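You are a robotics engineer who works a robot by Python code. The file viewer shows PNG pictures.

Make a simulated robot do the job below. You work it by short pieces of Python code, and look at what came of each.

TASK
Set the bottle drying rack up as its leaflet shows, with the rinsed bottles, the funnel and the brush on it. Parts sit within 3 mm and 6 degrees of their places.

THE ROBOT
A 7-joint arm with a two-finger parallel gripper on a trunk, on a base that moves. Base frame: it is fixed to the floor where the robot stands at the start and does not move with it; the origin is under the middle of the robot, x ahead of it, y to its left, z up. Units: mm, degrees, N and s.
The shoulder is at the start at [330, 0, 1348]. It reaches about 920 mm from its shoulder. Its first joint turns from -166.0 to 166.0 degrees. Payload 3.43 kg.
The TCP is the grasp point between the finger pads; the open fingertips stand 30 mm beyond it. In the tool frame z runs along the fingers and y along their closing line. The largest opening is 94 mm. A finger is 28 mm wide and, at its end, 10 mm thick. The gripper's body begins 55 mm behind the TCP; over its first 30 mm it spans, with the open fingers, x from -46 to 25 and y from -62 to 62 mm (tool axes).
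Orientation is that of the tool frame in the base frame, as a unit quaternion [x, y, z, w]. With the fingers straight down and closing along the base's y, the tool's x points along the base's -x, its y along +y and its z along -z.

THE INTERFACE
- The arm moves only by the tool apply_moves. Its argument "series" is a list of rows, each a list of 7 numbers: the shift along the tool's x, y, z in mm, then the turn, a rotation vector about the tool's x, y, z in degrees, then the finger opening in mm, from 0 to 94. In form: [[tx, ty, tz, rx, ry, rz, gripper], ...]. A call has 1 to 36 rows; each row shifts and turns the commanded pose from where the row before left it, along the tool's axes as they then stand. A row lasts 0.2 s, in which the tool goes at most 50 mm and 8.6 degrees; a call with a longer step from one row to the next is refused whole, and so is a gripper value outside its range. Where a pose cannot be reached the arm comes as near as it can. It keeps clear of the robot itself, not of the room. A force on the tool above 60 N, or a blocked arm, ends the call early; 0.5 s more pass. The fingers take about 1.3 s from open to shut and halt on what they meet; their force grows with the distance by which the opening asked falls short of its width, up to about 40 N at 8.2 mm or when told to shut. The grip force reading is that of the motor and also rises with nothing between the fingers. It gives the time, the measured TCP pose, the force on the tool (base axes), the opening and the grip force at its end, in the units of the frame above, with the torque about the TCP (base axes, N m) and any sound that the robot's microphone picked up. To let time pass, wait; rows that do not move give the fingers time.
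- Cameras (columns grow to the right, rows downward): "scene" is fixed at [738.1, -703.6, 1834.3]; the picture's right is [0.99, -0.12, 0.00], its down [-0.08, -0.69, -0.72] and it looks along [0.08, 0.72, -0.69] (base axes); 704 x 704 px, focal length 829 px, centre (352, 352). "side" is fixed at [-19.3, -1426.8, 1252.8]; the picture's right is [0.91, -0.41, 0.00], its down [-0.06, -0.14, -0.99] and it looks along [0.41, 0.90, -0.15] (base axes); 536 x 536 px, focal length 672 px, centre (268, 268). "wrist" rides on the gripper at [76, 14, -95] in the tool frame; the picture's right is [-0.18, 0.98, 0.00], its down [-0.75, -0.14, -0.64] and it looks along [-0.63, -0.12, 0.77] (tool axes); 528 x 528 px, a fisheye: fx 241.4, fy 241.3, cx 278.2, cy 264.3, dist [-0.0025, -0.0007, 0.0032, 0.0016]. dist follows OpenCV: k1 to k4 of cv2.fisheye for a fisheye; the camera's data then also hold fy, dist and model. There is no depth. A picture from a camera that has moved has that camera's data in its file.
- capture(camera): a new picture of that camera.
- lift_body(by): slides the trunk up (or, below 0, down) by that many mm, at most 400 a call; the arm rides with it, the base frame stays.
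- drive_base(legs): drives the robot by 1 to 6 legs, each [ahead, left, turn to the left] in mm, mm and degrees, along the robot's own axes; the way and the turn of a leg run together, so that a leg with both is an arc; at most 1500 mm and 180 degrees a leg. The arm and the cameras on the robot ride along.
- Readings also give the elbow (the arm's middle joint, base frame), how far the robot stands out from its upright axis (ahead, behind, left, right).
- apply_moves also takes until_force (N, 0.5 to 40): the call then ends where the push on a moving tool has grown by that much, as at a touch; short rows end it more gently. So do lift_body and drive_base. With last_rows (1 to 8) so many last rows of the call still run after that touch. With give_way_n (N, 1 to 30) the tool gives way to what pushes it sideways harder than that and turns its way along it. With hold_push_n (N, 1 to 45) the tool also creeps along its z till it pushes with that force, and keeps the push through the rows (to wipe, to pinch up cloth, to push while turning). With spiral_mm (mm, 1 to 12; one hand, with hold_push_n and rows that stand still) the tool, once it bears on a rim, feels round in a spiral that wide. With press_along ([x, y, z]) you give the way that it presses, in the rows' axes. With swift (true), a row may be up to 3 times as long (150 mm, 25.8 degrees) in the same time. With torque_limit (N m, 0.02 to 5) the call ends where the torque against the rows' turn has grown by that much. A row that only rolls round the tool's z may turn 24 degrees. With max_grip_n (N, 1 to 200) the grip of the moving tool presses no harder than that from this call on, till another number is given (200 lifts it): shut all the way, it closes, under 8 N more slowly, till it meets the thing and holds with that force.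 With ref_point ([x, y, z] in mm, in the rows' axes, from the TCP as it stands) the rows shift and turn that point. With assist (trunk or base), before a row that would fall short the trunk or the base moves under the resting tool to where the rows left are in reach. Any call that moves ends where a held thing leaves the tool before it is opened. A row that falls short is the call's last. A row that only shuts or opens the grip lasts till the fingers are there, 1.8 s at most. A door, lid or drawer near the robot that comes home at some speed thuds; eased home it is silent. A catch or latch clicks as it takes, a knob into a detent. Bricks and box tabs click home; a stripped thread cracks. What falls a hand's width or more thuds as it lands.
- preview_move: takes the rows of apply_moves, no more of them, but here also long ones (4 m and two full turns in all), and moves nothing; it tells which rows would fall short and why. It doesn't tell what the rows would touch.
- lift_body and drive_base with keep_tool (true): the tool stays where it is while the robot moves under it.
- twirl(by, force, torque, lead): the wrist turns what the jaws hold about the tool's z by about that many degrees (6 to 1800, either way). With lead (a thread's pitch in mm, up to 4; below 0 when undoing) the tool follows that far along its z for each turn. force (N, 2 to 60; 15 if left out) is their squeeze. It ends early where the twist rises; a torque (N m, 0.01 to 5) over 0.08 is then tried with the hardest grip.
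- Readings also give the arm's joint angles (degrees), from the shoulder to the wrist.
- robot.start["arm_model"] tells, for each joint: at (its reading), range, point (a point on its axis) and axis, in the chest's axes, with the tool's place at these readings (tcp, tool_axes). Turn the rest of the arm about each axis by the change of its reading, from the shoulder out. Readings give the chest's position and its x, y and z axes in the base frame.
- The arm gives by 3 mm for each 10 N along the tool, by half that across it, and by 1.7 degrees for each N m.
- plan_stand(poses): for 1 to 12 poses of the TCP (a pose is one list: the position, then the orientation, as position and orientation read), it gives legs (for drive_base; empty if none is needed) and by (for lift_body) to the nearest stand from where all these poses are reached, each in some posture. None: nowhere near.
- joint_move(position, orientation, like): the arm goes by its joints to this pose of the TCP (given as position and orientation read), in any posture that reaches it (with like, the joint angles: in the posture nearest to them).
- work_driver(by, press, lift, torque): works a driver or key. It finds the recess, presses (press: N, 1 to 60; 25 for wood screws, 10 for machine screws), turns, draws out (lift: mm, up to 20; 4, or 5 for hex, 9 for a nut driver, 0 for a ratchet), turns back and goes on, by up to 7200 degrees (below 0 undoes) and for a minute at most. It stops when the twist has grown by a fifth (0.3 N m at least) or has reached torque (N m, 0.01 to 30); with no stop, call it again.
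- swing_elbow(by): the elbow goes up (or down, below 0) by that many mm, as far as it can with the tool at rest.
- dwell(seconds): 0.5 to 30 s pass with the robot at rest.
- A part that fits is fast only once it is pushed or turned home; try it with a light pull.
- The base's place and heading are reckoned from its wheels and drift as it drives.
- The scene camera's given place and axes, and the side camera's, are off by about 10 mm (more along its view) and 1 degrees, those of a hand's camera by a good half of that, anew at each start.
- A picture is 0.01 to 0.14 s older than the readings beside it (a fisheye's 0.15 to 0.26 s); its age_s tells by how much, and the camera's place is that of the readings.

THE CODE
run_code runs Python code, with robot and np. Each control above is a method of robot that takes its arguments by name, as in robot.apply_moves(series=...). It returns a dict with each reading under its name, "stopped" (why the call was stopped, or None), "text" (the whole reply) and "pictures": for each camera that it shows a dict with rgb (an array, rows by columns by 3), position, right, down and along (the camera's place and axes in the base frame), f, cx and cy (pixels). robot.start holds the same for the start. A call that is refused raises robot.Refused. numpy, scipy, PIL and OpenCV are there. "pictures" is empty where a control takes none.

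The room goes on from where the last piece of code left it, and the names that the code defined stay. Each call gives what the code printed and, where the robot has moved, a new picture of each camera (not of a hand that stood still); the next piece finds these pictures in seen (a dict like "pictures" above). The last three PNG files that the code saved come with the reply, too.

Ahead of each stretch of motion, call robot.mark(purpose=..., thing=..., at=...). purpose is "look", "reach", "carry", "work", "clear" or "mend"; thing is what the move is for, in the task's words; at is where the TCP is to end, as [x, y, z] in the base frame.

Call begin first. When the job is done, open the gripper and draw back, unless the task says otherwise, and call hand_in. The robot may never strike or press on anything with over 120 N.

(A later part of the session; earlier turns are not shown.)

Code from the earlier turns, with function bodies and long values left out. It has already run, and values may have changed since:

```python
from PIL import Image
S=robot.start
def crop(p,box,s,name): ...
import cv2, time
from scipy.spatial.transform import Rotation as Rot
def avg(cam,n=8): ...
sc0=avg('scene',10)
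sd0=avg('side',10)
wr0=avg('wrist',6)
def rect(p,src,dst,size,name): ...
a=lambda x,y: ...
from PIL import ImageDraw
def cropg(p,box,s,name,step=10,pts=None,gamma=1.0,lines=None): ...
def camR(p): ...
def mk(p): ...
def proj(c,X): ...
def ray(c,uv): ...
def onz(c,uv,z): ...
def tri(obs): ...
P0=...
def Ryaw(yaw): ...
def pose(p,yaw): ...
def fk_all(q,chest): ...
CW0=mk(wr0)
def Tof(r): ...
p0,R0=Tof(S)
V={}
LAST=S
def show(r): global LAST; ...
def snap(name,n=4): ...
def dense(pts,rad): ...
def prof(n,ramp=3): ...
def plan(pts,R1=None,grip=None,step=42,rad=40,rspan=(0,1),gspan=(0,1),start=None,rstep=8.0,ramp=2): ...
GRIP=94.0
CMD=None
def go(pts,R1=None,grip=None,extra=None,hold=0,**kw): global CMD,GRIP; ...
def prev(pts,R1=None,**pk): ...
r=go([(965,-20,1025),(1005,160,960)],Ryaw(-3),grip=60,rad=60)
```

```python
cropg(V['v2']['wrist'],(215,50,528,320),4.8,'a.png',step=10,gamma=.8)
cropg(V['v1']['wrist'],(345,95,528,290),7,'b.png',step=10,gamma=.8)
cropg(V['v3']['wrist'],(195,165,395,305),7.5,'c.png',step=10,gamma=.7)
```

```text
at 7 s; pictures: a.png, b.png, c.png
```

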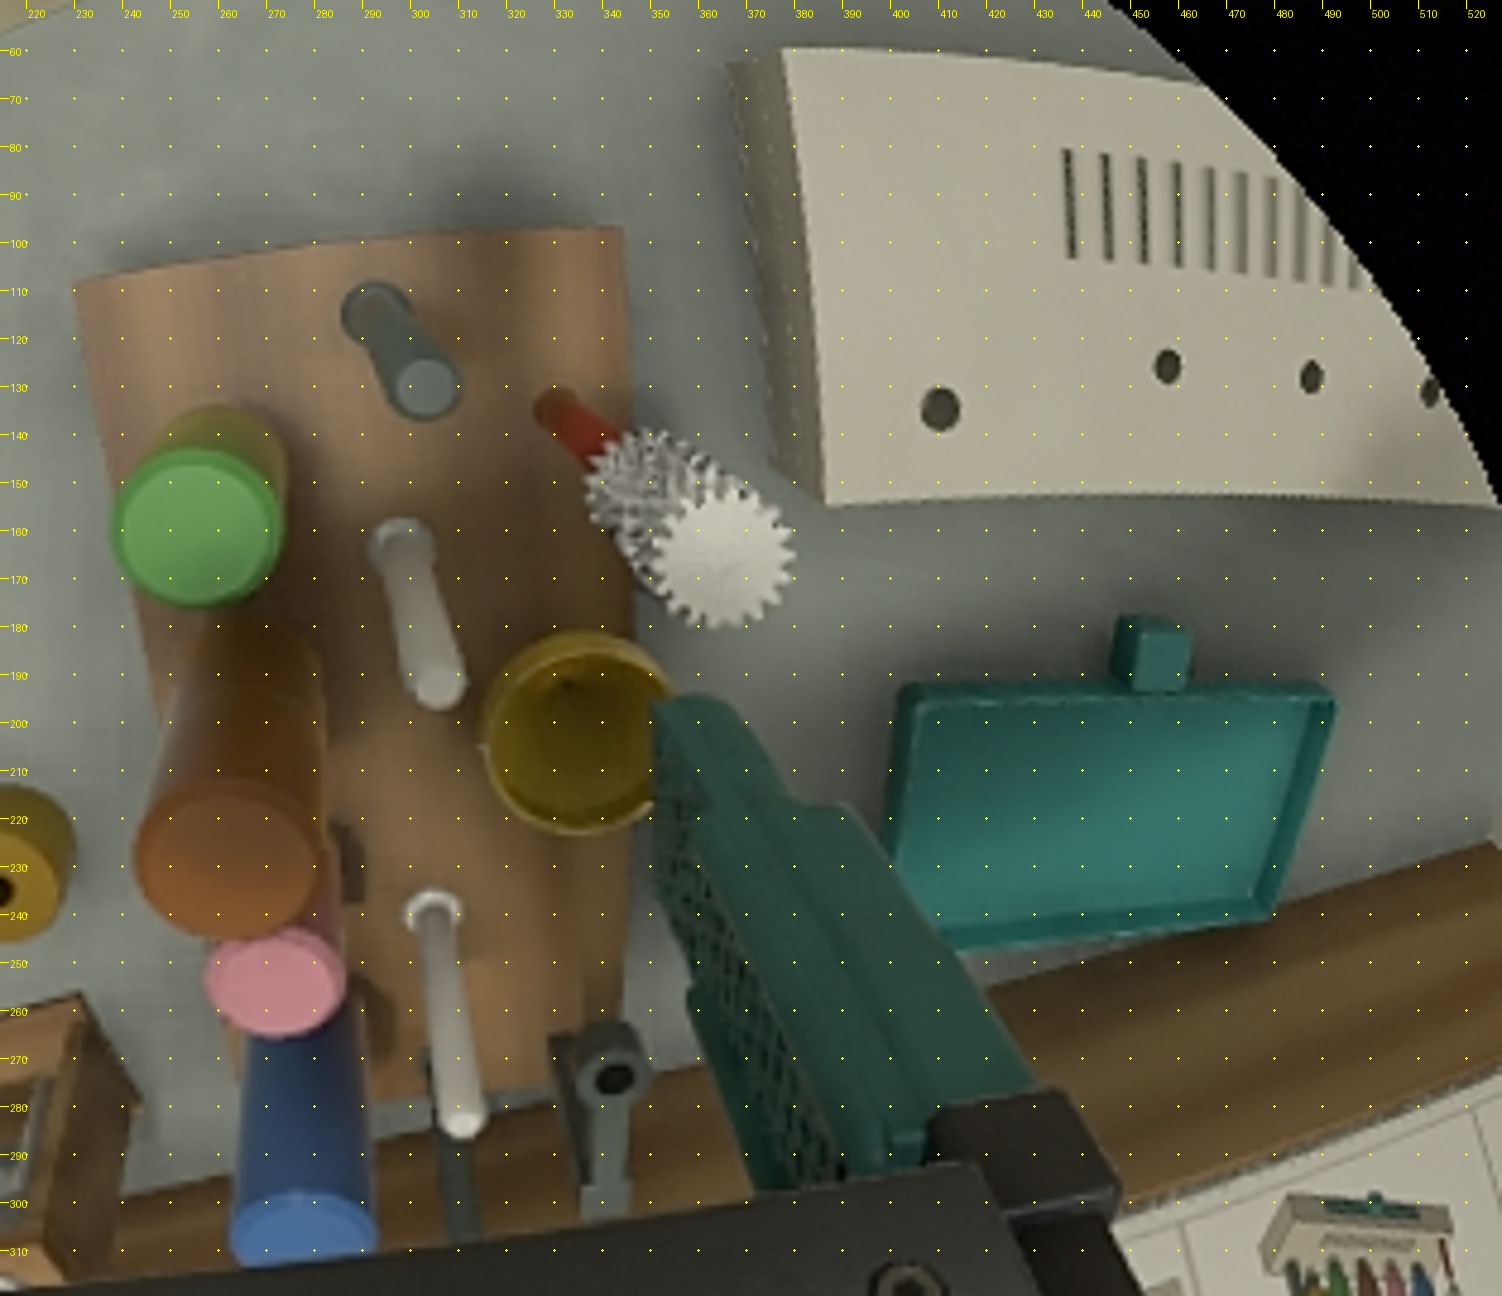

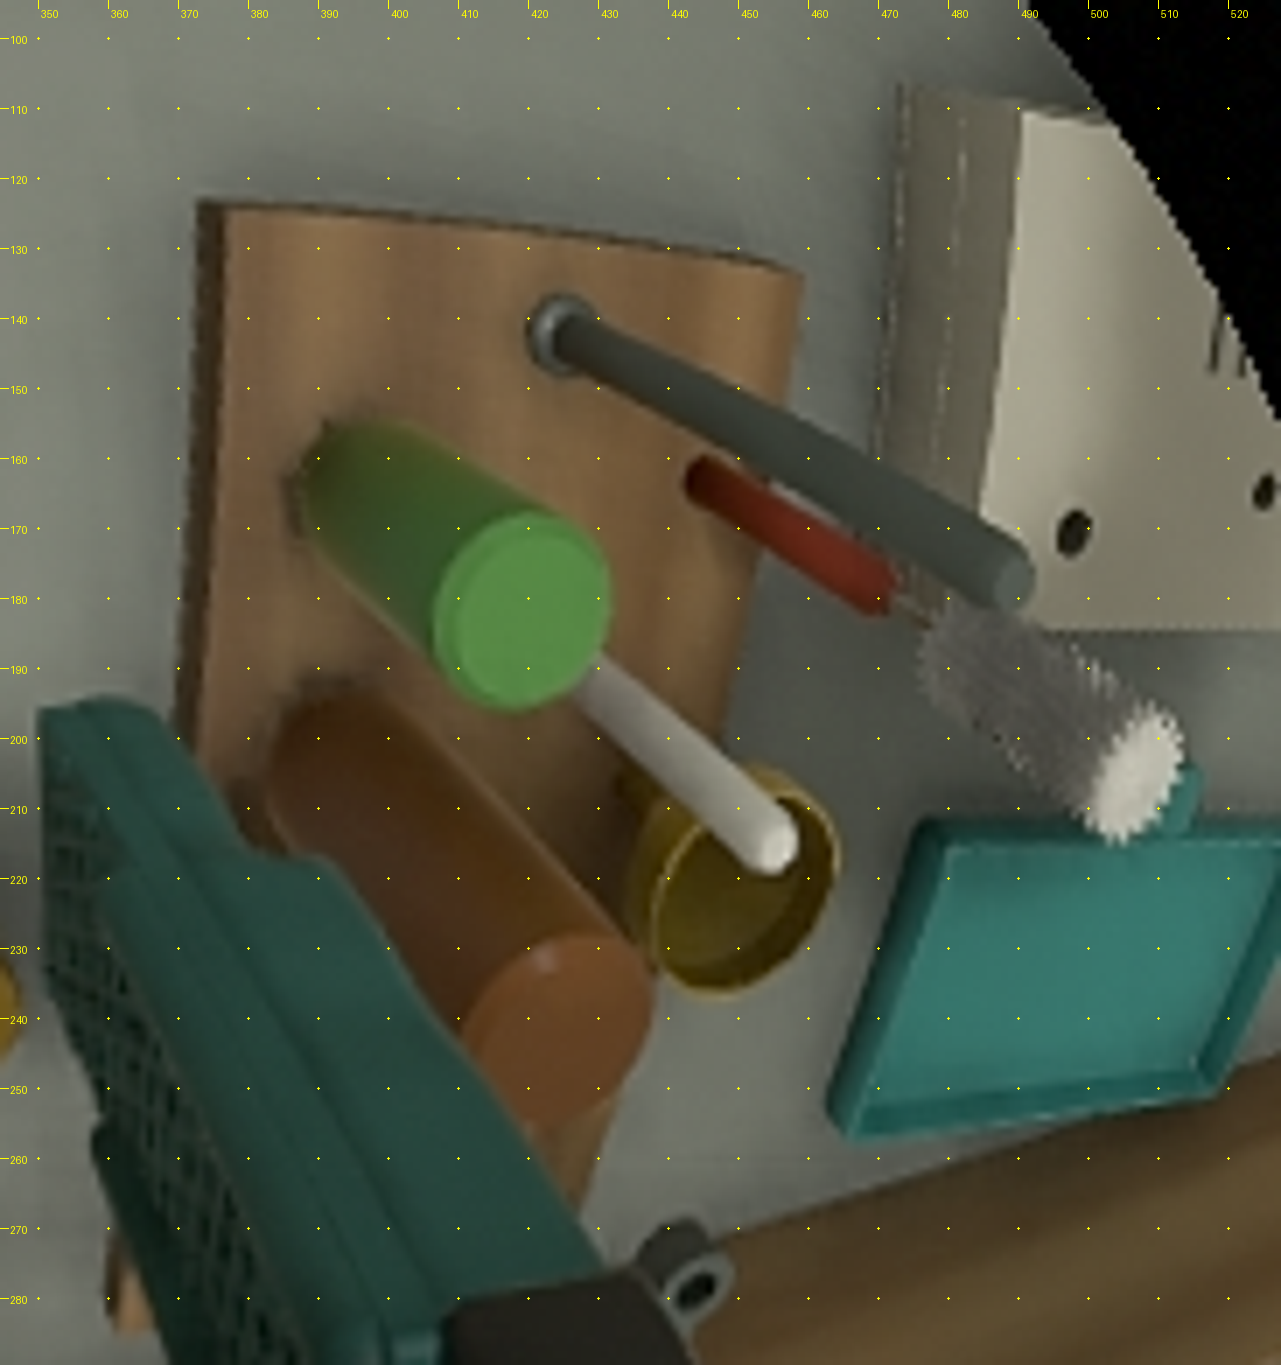

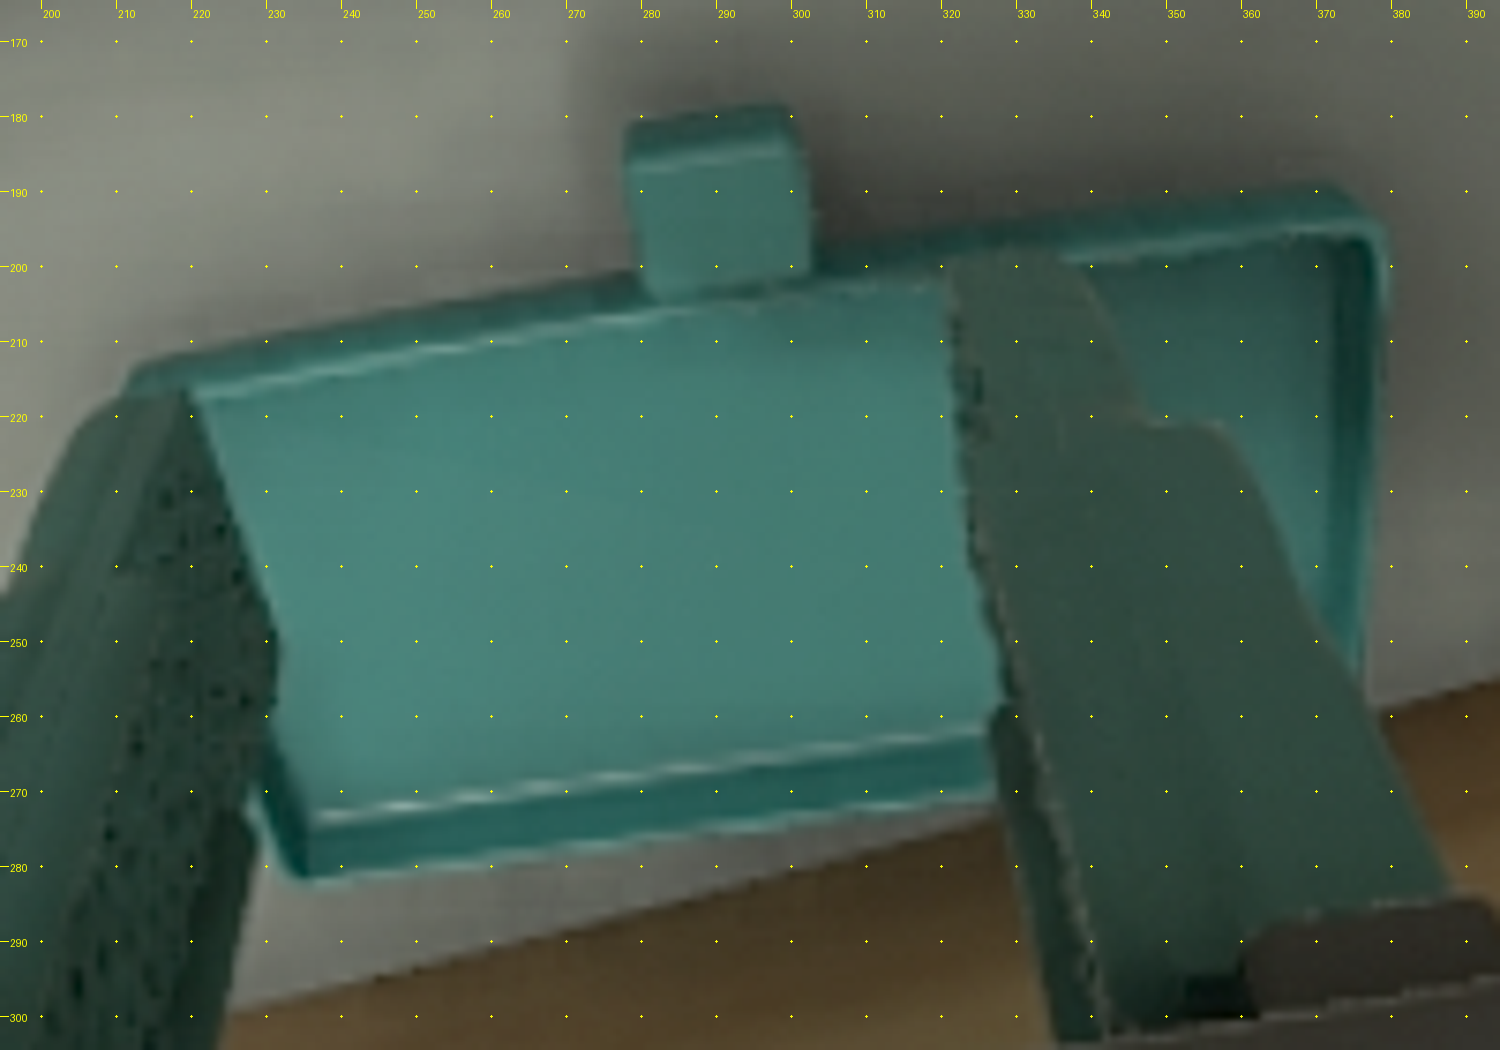

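```python
from scipy.optimize import least_squares
from scipy.ndimage import map_coordinates, gaussian_filter1d
def lin(p): return p['f32']
def samp(img,uv):
    uv=np.asarray(uv)
    if img.ndim==2: return map_coordinates(img,[uv[...,1],uv[...,0]],order=1,mode='nearest')
    return np.stack([map_coordinates(img[...,k],[uv[...,1],uv[...,0]],order=1,mode='nearest') for k in range(img.shape[2])],-1)
def holec(p,uv,rmax):
    g=p['f32'].mean(2); c=np.array(uv,float)
    for it in range(3):
        pts=[]
        for a in np.linspace(0,2*np.pi,32,endpoint=False):
            d=np.array([np.cos(a),np.sin(a)]); t=np.arange(0,rmax+3,.1); v=samp(g,c+t[:,None]*d)
            hi=np.percentile(v[-15:],50); gr=gaussian_filter1d(v,5,order=1); i=np.argmax(gr); lo=v[max(0,i-17)]; m=(hi+lo)/2
            j=np.where((v[:-1]<m)&(v[1:]>=m))[0]
            if len(j)==0 or hi-lo<25: continue
            j=j[np.argmin(abs(j-i))]; pts.append(c+(t[j]+.1*(m-v[j])/(v[j+1]-v[j]))*d)
        pts=np.array(pts); e=cv2.fitEllipse(pts.astype(np.float32)); c=np.array(e[0])
    return c,pts
def corner(p,uv,w=4):
    g=p['f32'].mean(2).astype(np.float32)
    c=cv2.cornerSubPix(g,np.float32([[uv]]),(w,w),(1,1),(cv2.TERM_CRITERIA_EPS+cv2.TERM_CRITERIA_MAX_ITER,50,1e-3))[0,0]
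    return c.astype(float)
OBS=[]  # (view, name, uv, sigma)
def pic(v): return sc0 if v=='scene' else sd0 if v=='side' else V[v]['wrist']
HP={}
def addh(v,d,rm):
    for k,uv in d.items():
        c,pts=holec(pic(v),uv,rm); HP[v,k]=pts; OBS.append((v,k,c,.15))
        if np.linalg.norm(c-uv)>1.5: print('hole moved',v,k,c-uv)
def addc(v,d):
    for k,uv in d.items():
        c=corner(pic(v),uv)
        if np.linalg.norm(c-uv)>1.0: print('corner moved',v,k,c-uv); c=np.array(uv)
        OBS.append((v,k,c,.35))
def addm(v,d,s=.5):
    for k,uv in d.items(): OBS.append((v,k,np.array(uv,float),s))
addh('scene',dict(hB=(348.2,336.7),h1=(383.7,345.5),h2=(389.3,370.2),h3=(395.5,396.2),h4=(402,423.8),hF=(419.4,461.3)),4.5)
addc('scene',dict(bFL=(333.3,330.8),bBL=(400.5,325.2),bFR=(360.6,486.7)))
addm('scene',{k:P0[k][0] for k in ('bFRb','boardFL','boardFR','green','brown','pink','blue','w1','w2','g2','brush','tableFL')})
addm('scene',dict(g1=(418.2,496.5),ring=(552.4,489.8),ledgeL=(495,259.5),leafBL=(502.3,268),leafTL=(613,124.3),leafBR=(611.5,448.5),funnel=(485.8,506.3)))
addm('side',{k:P0[k][1] for k in P0 if not k.startswith('tray')})
addm('side',dict(ledgeL=(354.6,262.7),leafBL=(361.3,262.7),leafBR=(460.3,282.5)))
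addm('v0',dict(hF=(457.5,293.4),h4=(483.1,283.6),h3=(499.6,279),h2=(514,274.9),bFR=(457.7,263.6),bFRb=(448.2,251),ledgeL=(511.5,304.5)),.4)
addm('v1',dict(hF=(497.8,170.5),h4=(525,164.8),bFR=(490.6,110.3),bFRb=(472.8,106.3),boardFL=(459.3,133.6),boardFR=(376.8,124.2),green=(419.6,182.2),w1=(455.7,215.3),g1=(489.3,177.5),brush=(506.8,205),ring=(444,278.7),funnel=(451,221.5)),.45)
addh('v2',dict(hF=(410.3,134.7),h4=(457.8,125.8),h3=(487.8,128)),5)
addc('v2',dict(bFR=(377.2,59.4),bBR=(386.6,154.8)))
addm('v2',dict(boardFL=(344.3,96.8),boardFR=(229.8,108),green=(254.9,160),brown=(261.7,229.8),pink=(271.8,254.7),g1=(303,130.3),w1=(305.8,193),w2=(310.8,283.5),brush=(364.8,165.3),ring=(342.5,274),bFRb=(365.8,62.5),funnel=(335.8,203.5)))
addh('v3',dict(hF=(157,148),h4=(228.3,105),h3=(298.7,87.5),h2=(368.3,78.7),h1=(427.8,78.5)),7)
addc('v3',dict(bFR=(97.5,80),bBR=(140,182),bBL=(467.5,117.7)))
addm('v3',dict(boardFL=(100.5,130),boardFR=(38.7,170),ring=(134.3,315.5),ledgeL=(514.5,284),leafBL=(499.5,295.5),funnel=(103.8,248.3)),.8)
# fingertip corners in the wrist picture: (sx, sy, opening, uv)
FING=[(1,-1,94,(194.3,222.0)),(-1,-1,94,(208.2,255)),(1,1,94,(349.8,195.6)),(-1,1,94,(351,235)),(1,-1,58.9,(219.7,216.3)),(-1,-1,58.9,(232,251.5)),(1,1,58.9,(320.6,198.8))]
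LEVEL=[['hB','h1','h2','h3','h4','hF','bFL','bBL','bFR','bBR'],['boardFL','boardFR'],['green','pink'],['brown','blue'],['w1','w2'],['g1','g2'],['bFRb','tableFL']]
def pert(c,d):
    c=dict(c); c['t']=c['t']+d[:3]; c['R']=Rot.from_rotvec(np.radians(d[3:6])).as_matrix()@c['R']; return c
def nominal_mount():
    ts=[];Rs=[]
    for k in V:
        c=mk(V[k]['wrist']); R=V[k]['R']; ts.append(R.inv().apply(c['t']-V[k]['p'])); Rs.append(R.inv().as_matrix()@c['R'])
    return np.mean(ts,0),Rot.from_matrix(np.array(Rs)).mean().as_matrix()
def hand_from_cam(p,Mn):
    c=mk(p); R=c['R']@Mn[1].T; return c['t']-R@Mn[0],R
def wcam(hp,hR,M):
    c=dict(CW0); c['t']=hp+hR@M['t']; c['R']=hR@M['R']; return c
def BA(src='cam',sp=.3,sr=.06,sf=.7,verbose=True):
    Mn=nominal_mount(); M0=dict(CW0); M0['t'],M0['R']=Mn
    views=sorted({o[0] for o in OBS if o[0] in V}); 
    H={v:(hand_from_cam(V[v]['wrist'],Mn) if src=='cam' else (V[v]['p'],V[v]['R'].as_matrix())) for v in views}
    c0={v:wcam(*H[v],M0) for v in views}; c0['scene']=mk(sc0); c0['side']=mk(sd0)
    names=sorted({o[1] for o in OBS}); names=[n for n in names if sum(o[1]==n for o in OBS)>1]
    X0=np.array([tri([(c0[o[0]],o[2]) for o in OBS if o[1]==n])[0] for n in names]); ni={n:i for i,n in enumerate(names)}
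    ob={v:[o for o in OBS if o[0]==v and o[1] in ni] for v in c0}
    ob={v:(np.array([ni[o[1]] for o in l]),np.array([o[2] for o in l]),np.array([o[3] for o in l])) for v,l in ob.items()}
    nv=len(views)
    def unpack(x):
        M=pert(M0,x[:6]); cams={'scene':pert(c0['scene'],x[6:12]),'side':pert(c0['side'],x[12:18])}; hs={}
        for i,v in enumerate(views):
            d=x[18+6*i:24+6*i]; hs[v]=(H[v][0]+d[:3],Rot.from_rotvec(np.radians(d[3:])).as_matrix()@H[v][1]); cams[v]=wcam(*hs[v],M)
        return M,cams,hs,X0+x[18+6*nv:].reshape(-1,3)
    FX=np.array([(14*a,b*w/2,30) for a,b,w,uv in FING]); FU=np.array([f[3] for f in FING])
    def res(x):
        M,cams,hs,X=unpack(x); r=[x[:3]/5,x[3:6]/.6,x[6:9]/15,x[9:12]/1,x[12:15]/15,x[15:18]/1]
        for i,v in enumerate(views):
            s=np.array([sp,sp,sp,sr,sr,sr]) if v!='v0' else np.array([5,5,sp,sr,sr,.5])
            r.append(x[18+6*i:24+6*i]/s)
        for v,(idx,uv,sg) in ob.items(): r.append(((proj(cams[v],X[idx])-uv)/sg[:,None]).ravel())
        r.append(((proj(M,FX)-FU)/sf).ravel())
        for g in LEVEL:
            z=np.array([X[ni[n],2] for n in g if n in ni]); r.append((z-z.mean())/(.05 if len(g)>2 else .3))
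        return np.concatenate(r)
    s=least_squares(res,np.zeros(18+6*nv+X0.size),loss='soft_l1',f_scale=2)
    M,cams,hs,X=unpack(s.x); cov=np.linalg.inv(s.jac.T@s.jac); sd=np.sqrt(np.diag(cov))
    print(src,'cost',s.cost,'n',len(s.fun),len(s.x),'mount',s.x[:6],'sd',sd[:6],M['t'])
    if verbose:
        print('scene',s.x[6:12],'side',s.x[12:18])
        for i,v in enumerate(views): print(v,s.x[18+6*i:24+6*i])
        for n in names: print(n,X[ni[n]],sd[18+6*nv+3*ni[n]:][:3])
        for v,(idx,uv,sg) in ob.items():
            e=proj(cams[v],X[idx])-uv
            print(v,'rms %.2f'%np.sqrt((e**2).mean()),[(names[i],np.round(q,1).tolist()) for i,q,g in zip(idx,e,sg) if np.linalg.norm(q)>2.2*g])
        print('fing',(proj(M,FX)-FU).ravel())
    return dict(M=M,cams=cams,hands=hs,X={n:X[ni[n]] for n in names},Mn=Mn)
_=BA('tcp',.05,.01,verbose=False); _=BA('cam',.05,.01,verbose=False)
B=BA('cam')
```

```text
tcp cost 246.87511196985713 n 274 126 mount [-1.74 -0.03  0.41 -0.02 -0.57 -0.4 ] sd [0.49 0.24 0.6  0.06 0.16 0.04] [ 74.46  16.31 -93.63]
cam cost 261.05013168781574 n 274 126 mount [-1.27 -0.02  0.73 -0.05 -0.8  -0.35] sd [0.51 0.25 0.61 0.06 0.17 0.05] [ 74.93  16.33 -93.31]
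cam cost 235.36799014237303 n 274 126 mount [-2.28 -0.25 -0.01 -0.16 -0.3  -0.34] sd [0.51 0.28 0.61 0.08 0.17 0.08] [ 73.91  16.09 -94.04]
scene [ 1.12 -2.02  0.65 -0.61 -0.15 -0.38] side [12.39  0.53 -4.62 -0.4   0.2   0.15]
v0 [ 1.03 -1.54  0.05  0.04 -0.03  0.03]
v1 [-0.27  0.22  0.04  0.04  0.04  0.03]
v2 [ 0.54 -0.38 -0.01 -0.07 -0.04 -0.03]
v3 [-0.17  0.12 -0.08 -0.01  0.04 -0.  ]
bBL [961.95 366.19 840.71] [0.75 0.91 0.74]
bBR [966.22  25.66 840.71] [0.66 0.52 0.74]
bFL [842.44 363.77 840.71] [0.91 1.26 0.74]
bFR [846.29  23.86 840.7 ] [0.62 0.49 0.74]
bFRb [846.7   24.5  799.24] [0.76 0.82 1.25]
blue [1116.77 -141.34  926.57] [1.15 1.07 1.11]
boardFL [891.48 -14.67 814.48] [0.72 0.62 0.94]
boardFR [ 880.77 -154.15  814.48] [0.78 0.59 0.94]
brown [ 996.6  -133.34  926.54] [0.78 0.57 1.06]
brush [938.85 -38.74 951.41] [0.64 0.66 1.08]
funnel [1013.08  -49.52  866.56] [0.78 0.67 1.09]
g1 [905.98 -81.46 951.96] [0.54 0.51 0.95]
g2 [1153.84 -100.22  951.96] [1.22 1.22 1.02]
green [ 937.18 -128.74  889.38] [0.65 0.55 0.98]
h1 [924.66 317.42 840.71] [0.65 0.67 0.74]
h2 [925.33 257.32 840.71] [0.61 0.54 0.74]
h3 [926.05 197.22 840.71] [0.58 0.45 0.74]
h4 [926.77 137.19 840.71] [0.56 0.4  0.74]
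hB [866.43 346.8  840.71] [0.72 0.89 0.74]
hF [940.68  60.31 840.71] [0.57 0.39 0.74]
leafBL [1147.56  405.57  921.66] [1.69 2.37 1.83]
leafBR [1198.59  -10.95  920.48] [1.65 1.93 2.08]
ledgeL [1144.59  441.18  913.11] [1.81 3.   2.22]
pink [1056.86 -137.37  889.36] [0.91 0.65 0.99]
ring [1104.74  -51.13  892.72] [0.88 0.65 1.09]
tableFL [740.81 386.54 799.1 ] [1.19 2.02 1.3 ]
w1 [970.85 -85.85 915.39] [0.66 0.56 0.96]
w2 [1089.76  -95.16  915.44] [0.97 0.67 0.98]
v0 rms 7.99 [('ledgeL', [16.3, 25.0])]
v1 rms 0.23 []
v2 rms 0.20 []
v3 rms 0.40 []
scene rms 0.20 []
side rms 0.31 []
fing [-0.65 -0.91  0.48  1.26  0.12 -0.43 -0.38  0.36  0.23 -0.77  1.08  0.84 -0.69  0.03]
at 7 s; pictures: none, as the robot has not moved
```

```python
OBS=[o for o in OBS if not(o[0]=='v0' and o[1]=='ledgeL')]
_=BA('tcp',.05,.01,verbose=False); _=BA('cam',.05,.01,verbose=False); _=BA('tcp',.5,.1,verbose=False)
B=BA('cam',.5,.1)
def planeview(p,c,O,U,W,urng,wrng,s,name=None,step=10,gamma=.8,lines=None):
    u=np.arange(urng[0],urng[1],1/s)+.5/s; w=np.arange(wrng[0],wrng[1],1/s)+.5/s
    X=np.array(O)+u[None,:,None]*np.array(U)+w[:,None,None]*np.array(W); uv=proj(c,X).astype(np.float32)
    o=cv2.remap(p['f32'],uv[...,0],uv[...,1],cv2.INTER_CUBIC); im=Image.fromarray((255*(np.clip(o,0,255)/255)**gamma).astype(np.uint8)); d=ImageDraw.Draw(im)
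    if step:
        for a in range(int(np.ceil(urng[0]/step))*step,int(urng[1]),step):
            d.text(((a-urng[0])*s+2,2),str(a),fill=(255,255,0))
            for b in range(int(np.ceil(wrng[0]/step))*step,int(wrng[1]),step):
                x,y=(a-urng[0])*s,(b-wrng[0])*s; d.ellipse([x-1,y-1,x+1,y+1],fill=(255,255,0))
        for b in range(int(np.ceil(wrng[0]/step))*step,int(wrng[1]),step): d.text((2,(b-wrng[0])*s),str(b),fill=(255,255,0))
    for l in lines or []: d.line([((a-urng[0])*s,(b-wrng[0])*s) for a,b in l],fill=(255,0,255))
    if name: im.save(name)
    return im
def stack(ims,name,horiz=False):
    W=sum(i.width for i in ims) if horiz else max(i.width for i in ims); H=max(i.height for i in ims) if horiz else sum(i.height for i in ims)
    o=Image.new('RGB',(W,H)); k=0
    for i in ims:
        o.paste(i,(k,0) if horiz else (0,k)); k+=i.width if horiz else i.height
    o.save(name)
X=B['X']; RC=(X['bFL']+X['bFR']+X['bBL']+X['bBR'])/4
ey=(X['bFL']+X['bBL']-X['bFR']-X['bBR']+2*(X['h1']-X['h4'])); ey[2]=0; ey/=np.linalg.norm(ey); ex=np.cross(ey,[0,0,1]); ez=np.array([0,0,1.])
RYAW=np.degrees(np.arctan2(ex[1],ex[0])); print(RC,RYAW)
for n in LEVEL[0]: print(n,(X[n]-RC)@ex,(X[n]-RC)@ey)
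stack([planeview(pic(v),B['cams'][v],RC-60*ex,-ey,-ez,(-180,180),(-10,55),4.3) for v in ('side','v0','scene')],'a.png')
stack([planeview(pic(v),B['cams'][v],(0,0,817),(0,1,0),(1,0,0),(50,290),(1000,1160),4.2) for v in ('v3','v2')],'b.png')
stack([planeview(pic(v),B['cams'][v],(0,0,817),(0,1,0),(1,0,0),(50,290),(1000,1160),4.2) for v in ('scene','v1')],'c.png')
```

```text
tcp cost 43.85174876345937 n 272 126 mount [-2.2   0.06  0.14 -0.02 -0.35 -0.35] sd [0.48 0.24 0.6  0.06 0.15 0.04] [ 73.99  16.4  -93.9 ]
cam cost 60.48891129664294 n 272 126 mount [-1.79  0.07  0.42 -0.04 -0.56 -0.29] sd [0.49 0.24 0.61 0.06 0.16 0.05] [ 74.41  16.42 -93.61]
tcp cost 27.937696326958537 n 272 126 mount [-2.84 -0.04 -0.32 -0.07 -0.04 -0.33] sd [0.51 0.33 0.62 0.1  0.18 0.11] [ 73.35  16.3  -94.36]
cam cost 28.27474375396808 n 272 126 mount [-2.79 -0.18 -0.31 -0.15 -0.07 -0.31] sd [0.52 0.33 0.62 0.1  0.18 0.11] [ 73.41  16.16 -94.35]
scene [ 2.44 -3.02  0.39 -0.56 -0.04 -0.38] side [ 9.79 -1.01 -7.14 -0.31  0.15  0.12]
v0 [ 2.56  0.56  0.04 -0.   -0.01  0.01]
v1 [-0.34  0.25  0.05  0.06  0.05  0.02]
v2 [ 0.59 -0.46  0.07 -0.07 -0.05 -0.03]
v3 [-0.23  0.17 -0.15  0.03  0.02 -0.  ]
bBL [961.7  366.65 840.61] [0.97 1.19 0.87]
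bBR [965.74  25.68 840.61] [0.74 0.59 0.87]
bFL [842.08 364.44 840.61] [1.09 1.44 0.87]
bFR [845.75  23.96 840.6 ] [0.69 0.57 0.87]
bFRb [846.05  24.57 799.46] [0.83 0.87 1.33]
blue [1116.3  -141.73  926.46] [1.22 1.13 1.17]
boardFL [890.87 -14.63 814.47] [0.78 0.69 1.06]
boardFR [ 880.09 -154.18  814.46] [0.84 0.66 1.06]
brown [ 996.3  -133.47  926.42] [0.83 0.65 1.12]
brush [938.72 -38.75 951.32] [0.69 0.72 1.14]
funnel [1012.66  -49.56  866.2 ] [0.84 0.74 1.18]
g1 [905.83 -81.51 952.02] [0.6  0.59 1.01]
g2 [1153.31 -100.79  952.03] [1.29 1.28 1.07]
green [ 936.78 -128.82  889.22] [0.71 0.62 1.05]
h1 [924.33 317.89 840.61] [0.85 0.93 0.87]
h2 [924.97 257.65 840.61] [0.78 0.76 0.87]
h3 [925.66 197.43 840.6 ] [0.72 0.62 0.87]
h4 [926.35 137.32 840.61] [0.68 0.54 0.87]
hB [866.06 347.37 840.61] [0.92 1.11 0.87]
hF [940.22  60.36 840.61] [0.66 0.49 0.87]
leafBL [1147.08  405.    921.91] [1.8  2.37 1.82]
leafBR [1197.83  -11.77  920.85] [1.7  1.96 2.09]
ledgeL [1142.33  437.27  916.57] [1.83 2.59 1.86]
pink [1056.39 -137.54  889.19] [0.98 0.74 1.06]
ring [1104.43  -51.2   892.06] [0.97 0.73 1.17]
tableFL [740.31 387.11 799.32] [1.35 2.16 1.38]
w1 [970.55 -85.93 915.22] [0.73 0.62 1.03]
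w2 [1089.31  -95.37  915.25] [1.04 0.76 1.05]
v0 rms 0.11 []
v1 rms 0.21 []
v2 rms 0.19 []
v3 rms 0.21 []
scene rms 0.19 []
side rms 0.30 []
fing [-0.61 -0.91  0.49  1.34  0.07 -0.48 -0.35  0.4   0.24 -0.78  1.09  0.92 -0.73 -0.02]
[903.82 195.18 840.61] 0.6446297112639638
hB -36.04114823118338 152.60399425413846
h1 21.894515753641148 122.4695552340026
h2 21.859688909311842 62.22613921887109
h3 21.867342898630007 2.003091171778192
h4 21.87699580776896 -58.11634570277263
hF 34.883311172401186 -135.22597874306393
bFL -59.82745406001681 169.93621795539215
bBL 59.80993411414451 170.80700606605873
bFR -59.99344006920523 -170.55648789076977
bBR 60.01096001507719 -170.18673613068123
at 7 s; pictures: a.png, b.png, c.png
```

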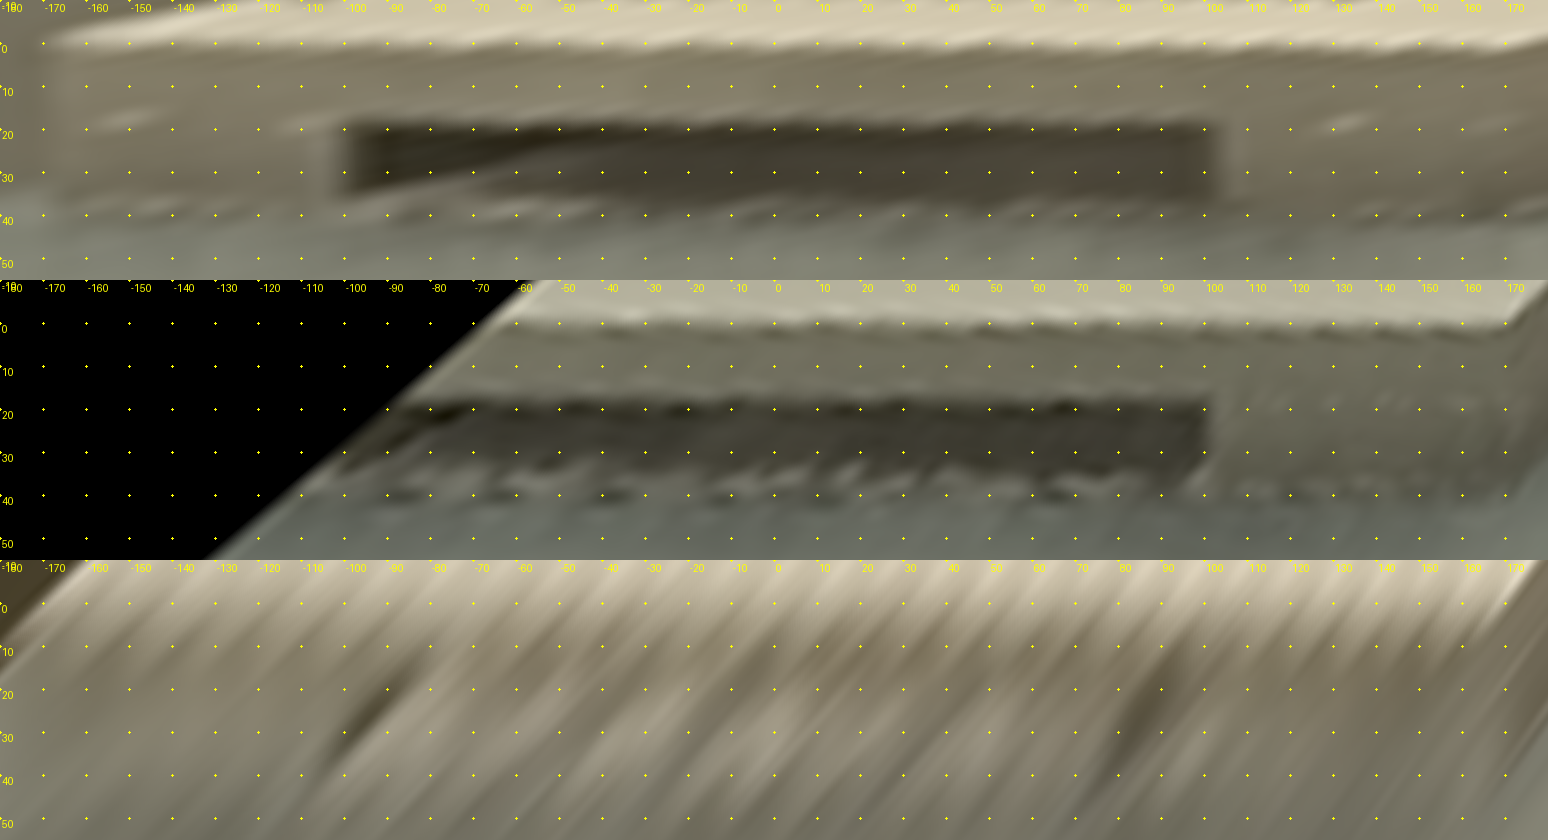

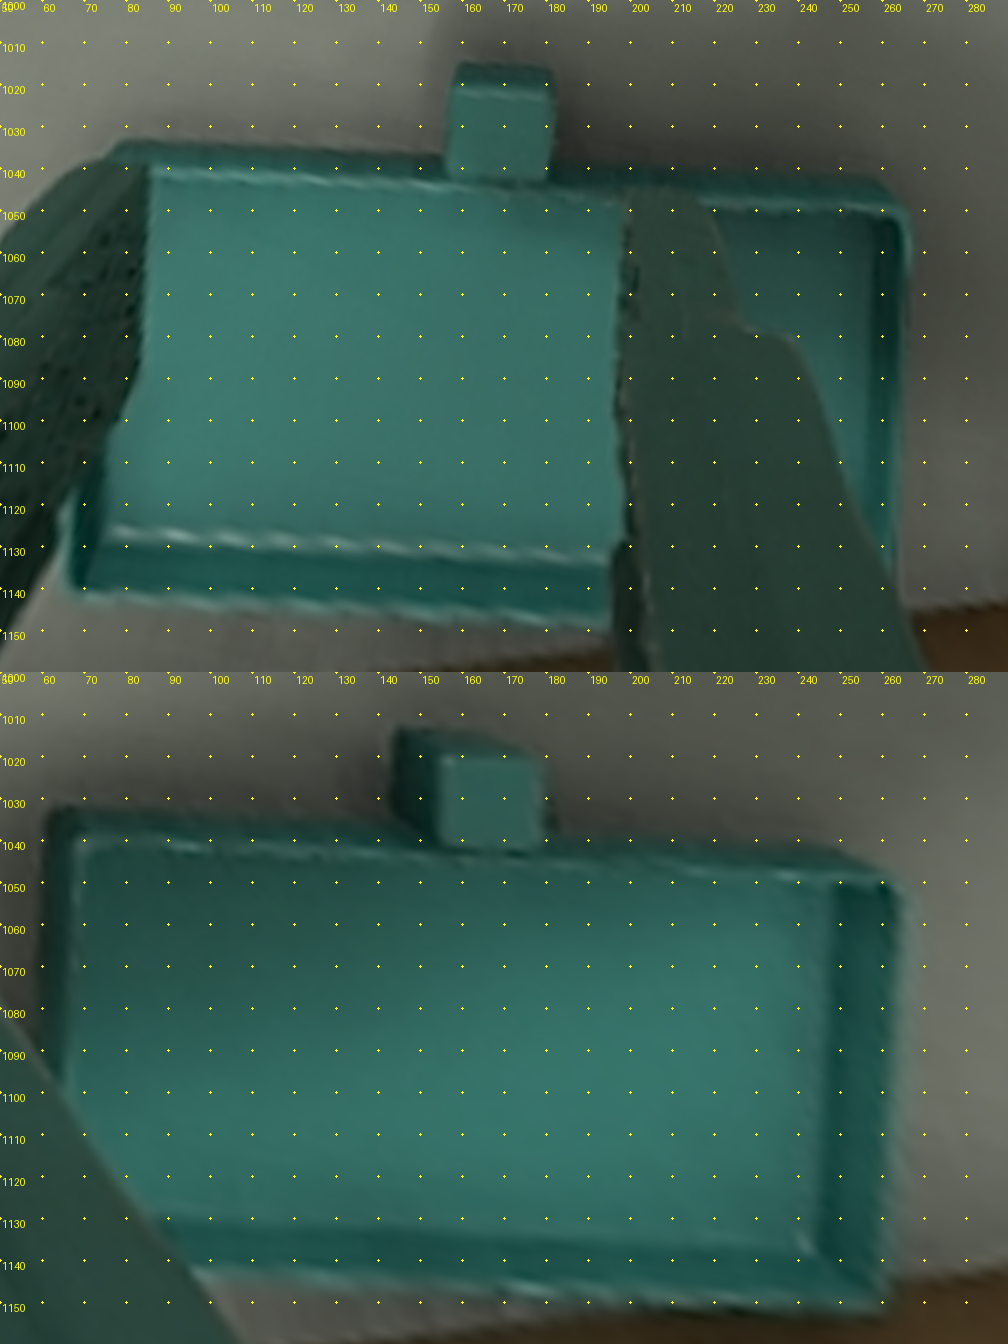

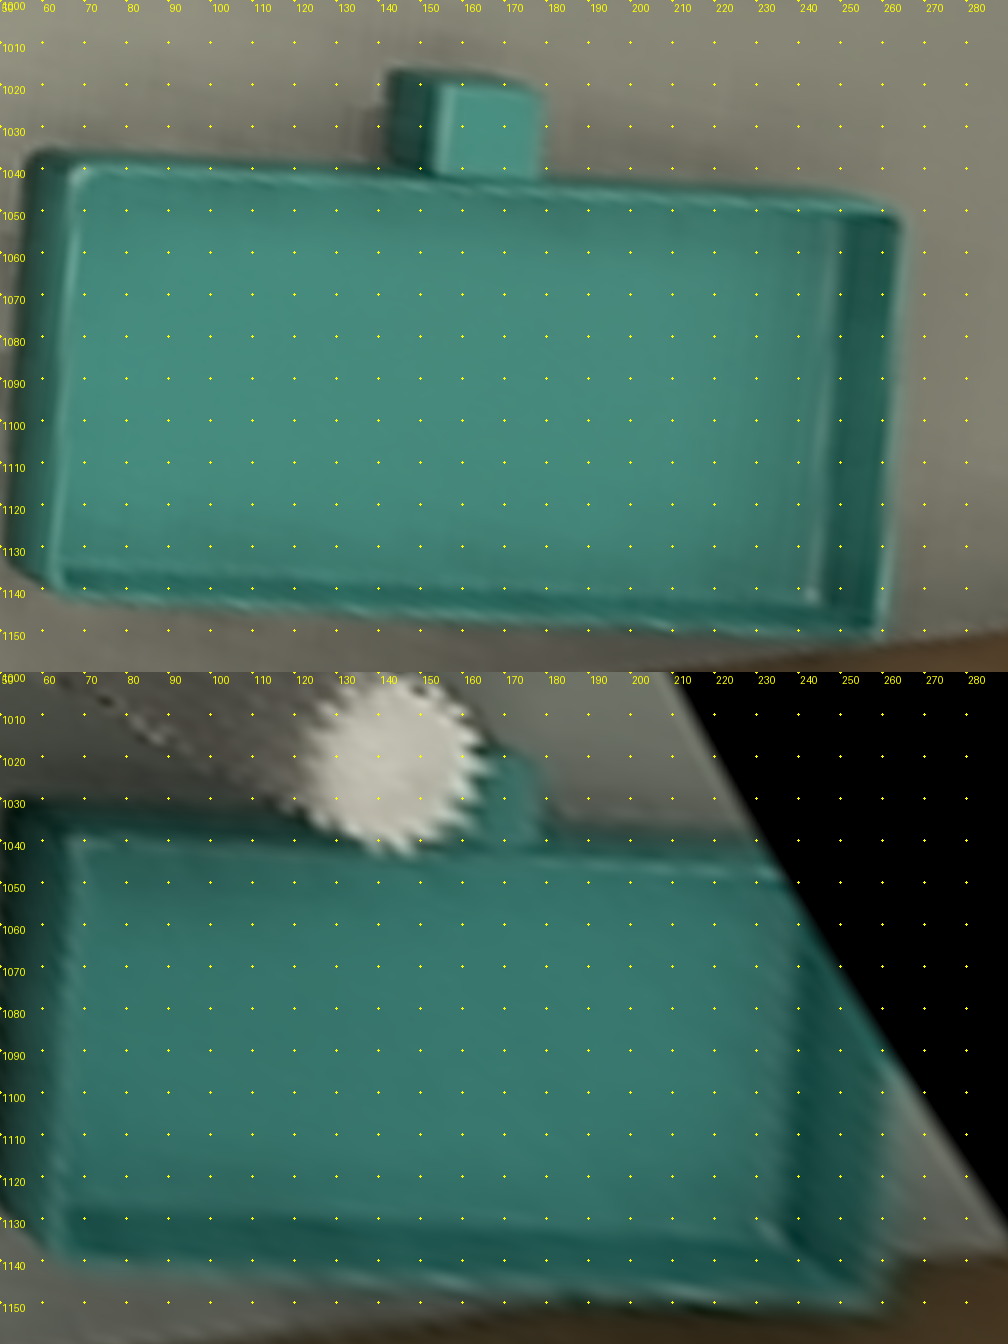

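```python
def hand_meas(v,Mn):
    a,Ra=hand_from_cam(V[v]['wrist'],Mn)
    return (a+V[v]['p'])/2,Rot.from_matrix([Ra,V[v]['R'].as_matrix()]).mean().as_matrix()
import inspect
_hfc=hand_from_cam
def BAavg(**kw):
    global hand_from_cam
    def h(p,Mn):
        v=[k for k in V if V[k]['wrist'] is p][0]; a,Ra=_hfc(p,Mn)
        return (a+V[v]['p'])/2,Rot.from_matrix([Ra,V[v]['R'].as_matrix()]).mean().as_matrix()
    hand_from_cam=h
    try: return BA('cam',.4,.08,**kw)
    finally: hand_from_cam=_hfc
B=BAavg(verbose=False)
def teal(p):
    f=p['f32']; return (f[...,1]+f[...,2]-2*f[...,0])
def edgepts(g,c,A,Bp,n=12,srch=3.,pol=0,ref=None,t0=.08,t1=.92,minstr=3):
    A=np.array(A,float);Bp=np.array(Bp,float); out=[]
    for t in np.linspace(t0,t1,n):
        P=A+(Bp-A)*t; u=proj(c,P); d=proj(c,P+(Bp-A)*1e-3)-u; d/=np.linalg.norm(d); nn=np.array([-d[1],d[0]])
        if ref is not None and (proj(c,P+(np.array(ref)-P)*.02)-u)@nn<0: nn=-nn
        if not(3<u[0]<g.shape[1]-4 and 3<u[1]<g.shape[0]-4): continue
        s=np.arange(-srch-2,srch+2.01,.1); v=np.mean([samp(g,u+k*d+s[:,None]*nn) for k in (-1.5,-.5,.5,1.5)],0)
        gr=gaussian_filter1d(v,6,order=1,axis=0,mode='nearest')*10
        gr=np.linalg.norm(gr,axis=1) if gr.ndim>1 else (abs(gr) if pol==0 else gr*pol)
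        gr[:20]=0; gr[-20:]=0; i=np.argmax(gr)
        if gr[i]>minstr and 21<i<len(s)-22: out.append(u+s[i]*nn)
    return np.array(out).reshape(-1,2)
def rays(c,uv): return np.array([ray(c,q) for q in uv])
def lineres(c,D,A,Bp):
    n=np.cross(A-c['t'],Bp-c['t']); n/=np.linalg.norm(n); return D@n*c['f']
def trayP(x,q):
    # x: cx,cy (middle of front wall), yaw, ztop, W, D ; q=(u in 0..1 depth or mm<0, v in -1..1, top 1/bottom 0)
    a=np.radians(x[2]); e1=np.array([np.cos(a),np.sin(a),0]); e2=np.array([-np.sin(a),np.cos(a),0])
    u=q[0]*x[5] if q[0]>=0 else q[0]*x[6]; w=q[1]*x[4]/2 if len(q)==3 else q[1]*x[7]/2
    return np.array([x[0],x[1],x[3]-(1-q[2])*x[8]])+u*e1+w*e2
xt=np.array([1044.5,168.5,-3,813.7,200,104,24,24,13.])
segs=[('v3',(1,-.93,1),(1,.3,1)),('v3',(0,-.85,0),(0,-.17,0)),('v3',(0,.2,0),(0,.9,0)),('v3',(.05,1,1),(.75,1,1)),('v3',(-1,-.9,0,0),(-1,.9,0,0)),('v3',(-.95,-1,1,0),(-.3,-1,1,0)),('v3',(-.95,1,1,0),(-.3,1,1,0)),
('v2',(1,-.55,1),(1,.4,1)),('v2',(0,-.9,0),(0,-.1,0)),('v2',(0,.3,0),(0,.9,0)),('v2',(.05,1,1),(.85,1,1)),('v2',(.05,-1,0),(.55,-1,0)),('v2',(-.95,1,1,0),(-.3,1,1,0)),
('scene',(1,-.9,1),(1,.8,1)),('scene',(.05,1,1),(.9,1,1)),('scene',(.05,-1,0),(.9,-1,0)),('scene',(0,-.9,0),(0,-.2,0)),
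('v1',(1,-.9,1),(1,.4,1)),('v1',(.05,-1,0),(.9,-1,0)),('v1',(0,-.9,0),(0,-.4,0))]
def fitsegs(segs,Pf,x0,sig,cams,chan,iters=2,srch=3.,pol=0,ref=None):
    x=x0.copy()
    for it in range(iters):
        E=[edgepts(chan(pic(v)),cams[v],Pf(x,a),Pf(x,b),srch=srch,pol=pol,ref=None if ref is None else Pf(x,ref)) for v,a,b in segs]
        D=[rays(cams[s[0]],e) for s,e in zip(segs,E)]
        f=lambda x:[lineres(cams[v],d,Pf(x,a),Pf(x,b)) if len(d) else np.zeros(0) for (v,a,b),d in zip(segs,D)]
        x=least_squares(lambda x:np.r_[np.concatenate(f(x))/.4,(x-x0)/sig],x,loss='soft_l1').x
    print(x); print([(s[0],len(r),round(r.mean(),2),round(r.std(),2)) for s,r in zip(segs,f(x)) if len(r)])
    return x,E
xt,E=fitsegs(segs,trayP,xt,np.array([5,5,2,3,3,3,2,2,2.]),B['cams'],teal)
cropg(V['v3']['wrist'],(195,165,395,305),7.5,'c.png',step=0,gamma=.7,pts=np.vstack([e for s,e in zip(segs,E) if s[0]=='v3']))
print(B['hands']['v3'][0],(Rot.from_matrix(B['hands']['v3'][1])*Ryaw(0).inv()).as_euler('xyz',degrees=True))
```

```text
cam cost 28.649243095306034 n 272 126 mount [-2.78 -0.12 -0.3  -0.11 -0.07 -0.32] sd [0.51 0.31 0.61 0.09 0.17 0.1 ] [ 73.41  16.22 -94.33]
[1045.04  168.43   -2.76  814.75  200.11  104.16   24.68   25.15   12.22]
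[('v3', 12, np.float64(0.15), np.float64(0.2)), ('v3', 12, np.float64(-0.12), np.float64(0.13)), ('v3', 12, np.float64(-0.16), np.float64(0.14)), ('v3', 12, np.float64(-0.09), np.float64(0.14)), ('v3', 12, np.float64(-0.0), np.float64(0.1)), ('v3', 12, np.float64(0.07), np.float64(0.07)), ('v3', 12, np.float64(-0.06), np.float64(0.16)), ('v2', 12, np.float64(0.1), np.float64(0.14)), ('v2', 12, np.float64(-0.17), np.float64(0.13)), ('v2', 12, np.float64(0.39), np.float64(0.36)), ('v2', 12, np.float64(-0.15), np.float64(0.07)), ('v2', 12, np.float64(-0.56), np.float64(0.21)), ('v2', 12, np.float64(0.39), np.float64(0.09)), ('scene', 12, np.float64(-0.23), np.float64(0.1)), ('scene', 12, np.float64(0.1), np.float64(0.13)), ('scene', 12, np.float64(0.31), np.float64(0.11)), ('scene', 12, np.float64(0.18), np.float64(0.08)), ('v1', 12, np.float64(0.06), np.float64(0.11)), ('v1', 3, np.float64(-0.19), np.float64(0.09)), ('v1', 9, np.float64(0.56), np.float64(0.68))]
[1002.03  159.18  960.04] [ 0.06  0.05 -2.85]
at 7 s; pictures: c.png
```

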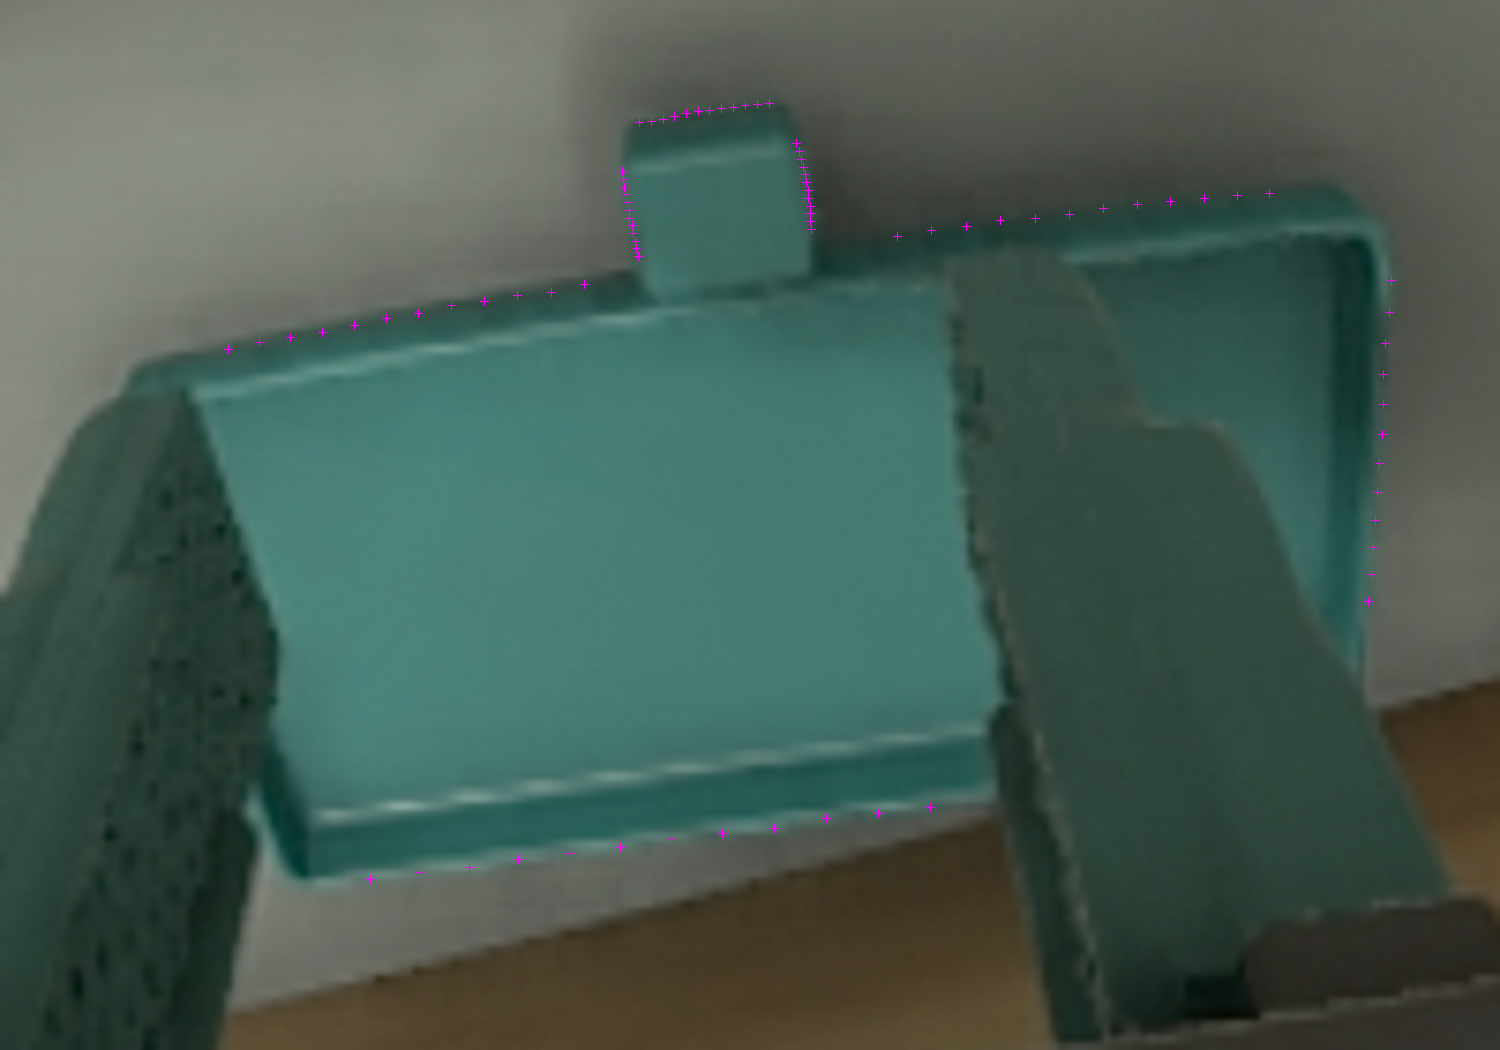

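```python
def hand(v=None):
    if v is not None and v in B['hands']: return B['hands'][v][0],Rot.from_matrix(B['hands'][v][1])
    if v is not None:
        a,b=hand_meas(v,B['Mn']); return a,Rot.from_matrix(b)
    p,R=Tof(LAST); w=robot.capture(camera='wrist')['pictures']['wrist']; a,Ra=_hfc(w,B['Mn'])
    return (a+p)/2,Rot.from_matrix([Ra,R.as_matrix()]).mean()
def vcam(v):
    if v in B['cams']: return B['cams'][v]
    p,R=hand(v); return wcam(p,R.as_matrix(),B['M'])
def rpy(R): return (R*Ryaw(0).inv()).as_euler('xyz',degrees=True)
a=np.radians(xt[2]); g=np.array([xt[0]-19*np.cos(a),xt[1]-19*np.sin(a),834.0]); print(g)
robot.mark(purpose='reach',thing='drip tray of the drying rack',at=g.tolist())
r=go([g+[0,0,55],g],Ryaw(xt[2]),grip=42,start=hand('v3'),step=26,rad=30,gspan=(0,.6),rspan=(0,.6))
snap('v4'); print(hand('v4')[0],rpy(hand('v4')[1]))
def traylines(x,c):
    L=[[(0,-1,1),(1,-1,1),(1,1,1),(0,1,1),(0,-1,1)],[(0,-1,0),(0,1,0)],[(-1e-6,-1,1,0),(-1,-1,1,0),(-1,1,1,0),(-1e-6,1,1,0)],[(-1,-1,0,0),(-1,1,0,0)]]
    return [pl(c,[trayP(x,q) for q in l]) for l in L]
def pl(c,P):
    P=np.array(P,float); return proj(c,np.vstack([np.linspace(a,b,12) for a,b in zip(P[:-1],P[1:])]))
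cropg(V['v4']['wrist'],(100,130,440,330),4.4,'a.png',step=0,gamma=.7,lines=traylines(xt,vcam('v4')))
```

```text
[1026.06  169.34  834.  ]
t 9.4 p [1024.7  172.7  836.6] rpy [ 0.23  0.01 -2.75] F [-0.1, -0.6, -0.1] T [0.0, -0.01, 0.01] w 41.8 gf 0.0 stop None
   q [-72.3, 64.4, 110.1, 82.6, -65.2, -68.8, -17.0] elbow [751.2, 302.6, 1174.7] chest [617.0, -0.7, 1345.7]
    {"joints allow a turn about the tool's z of": [190.0, -190.0]}
   rows 8 miss [-1.36  3.36  2.6 ] [ 0.23 -0.01  0.01]
v4 cam in tool [ 76.87  16.5  -93.33]
[1024.3   172.76  836.21] [ 0.25  0.03 -2.8 ]
at 9 s; pictures: scene, wrist, side, a.png
```

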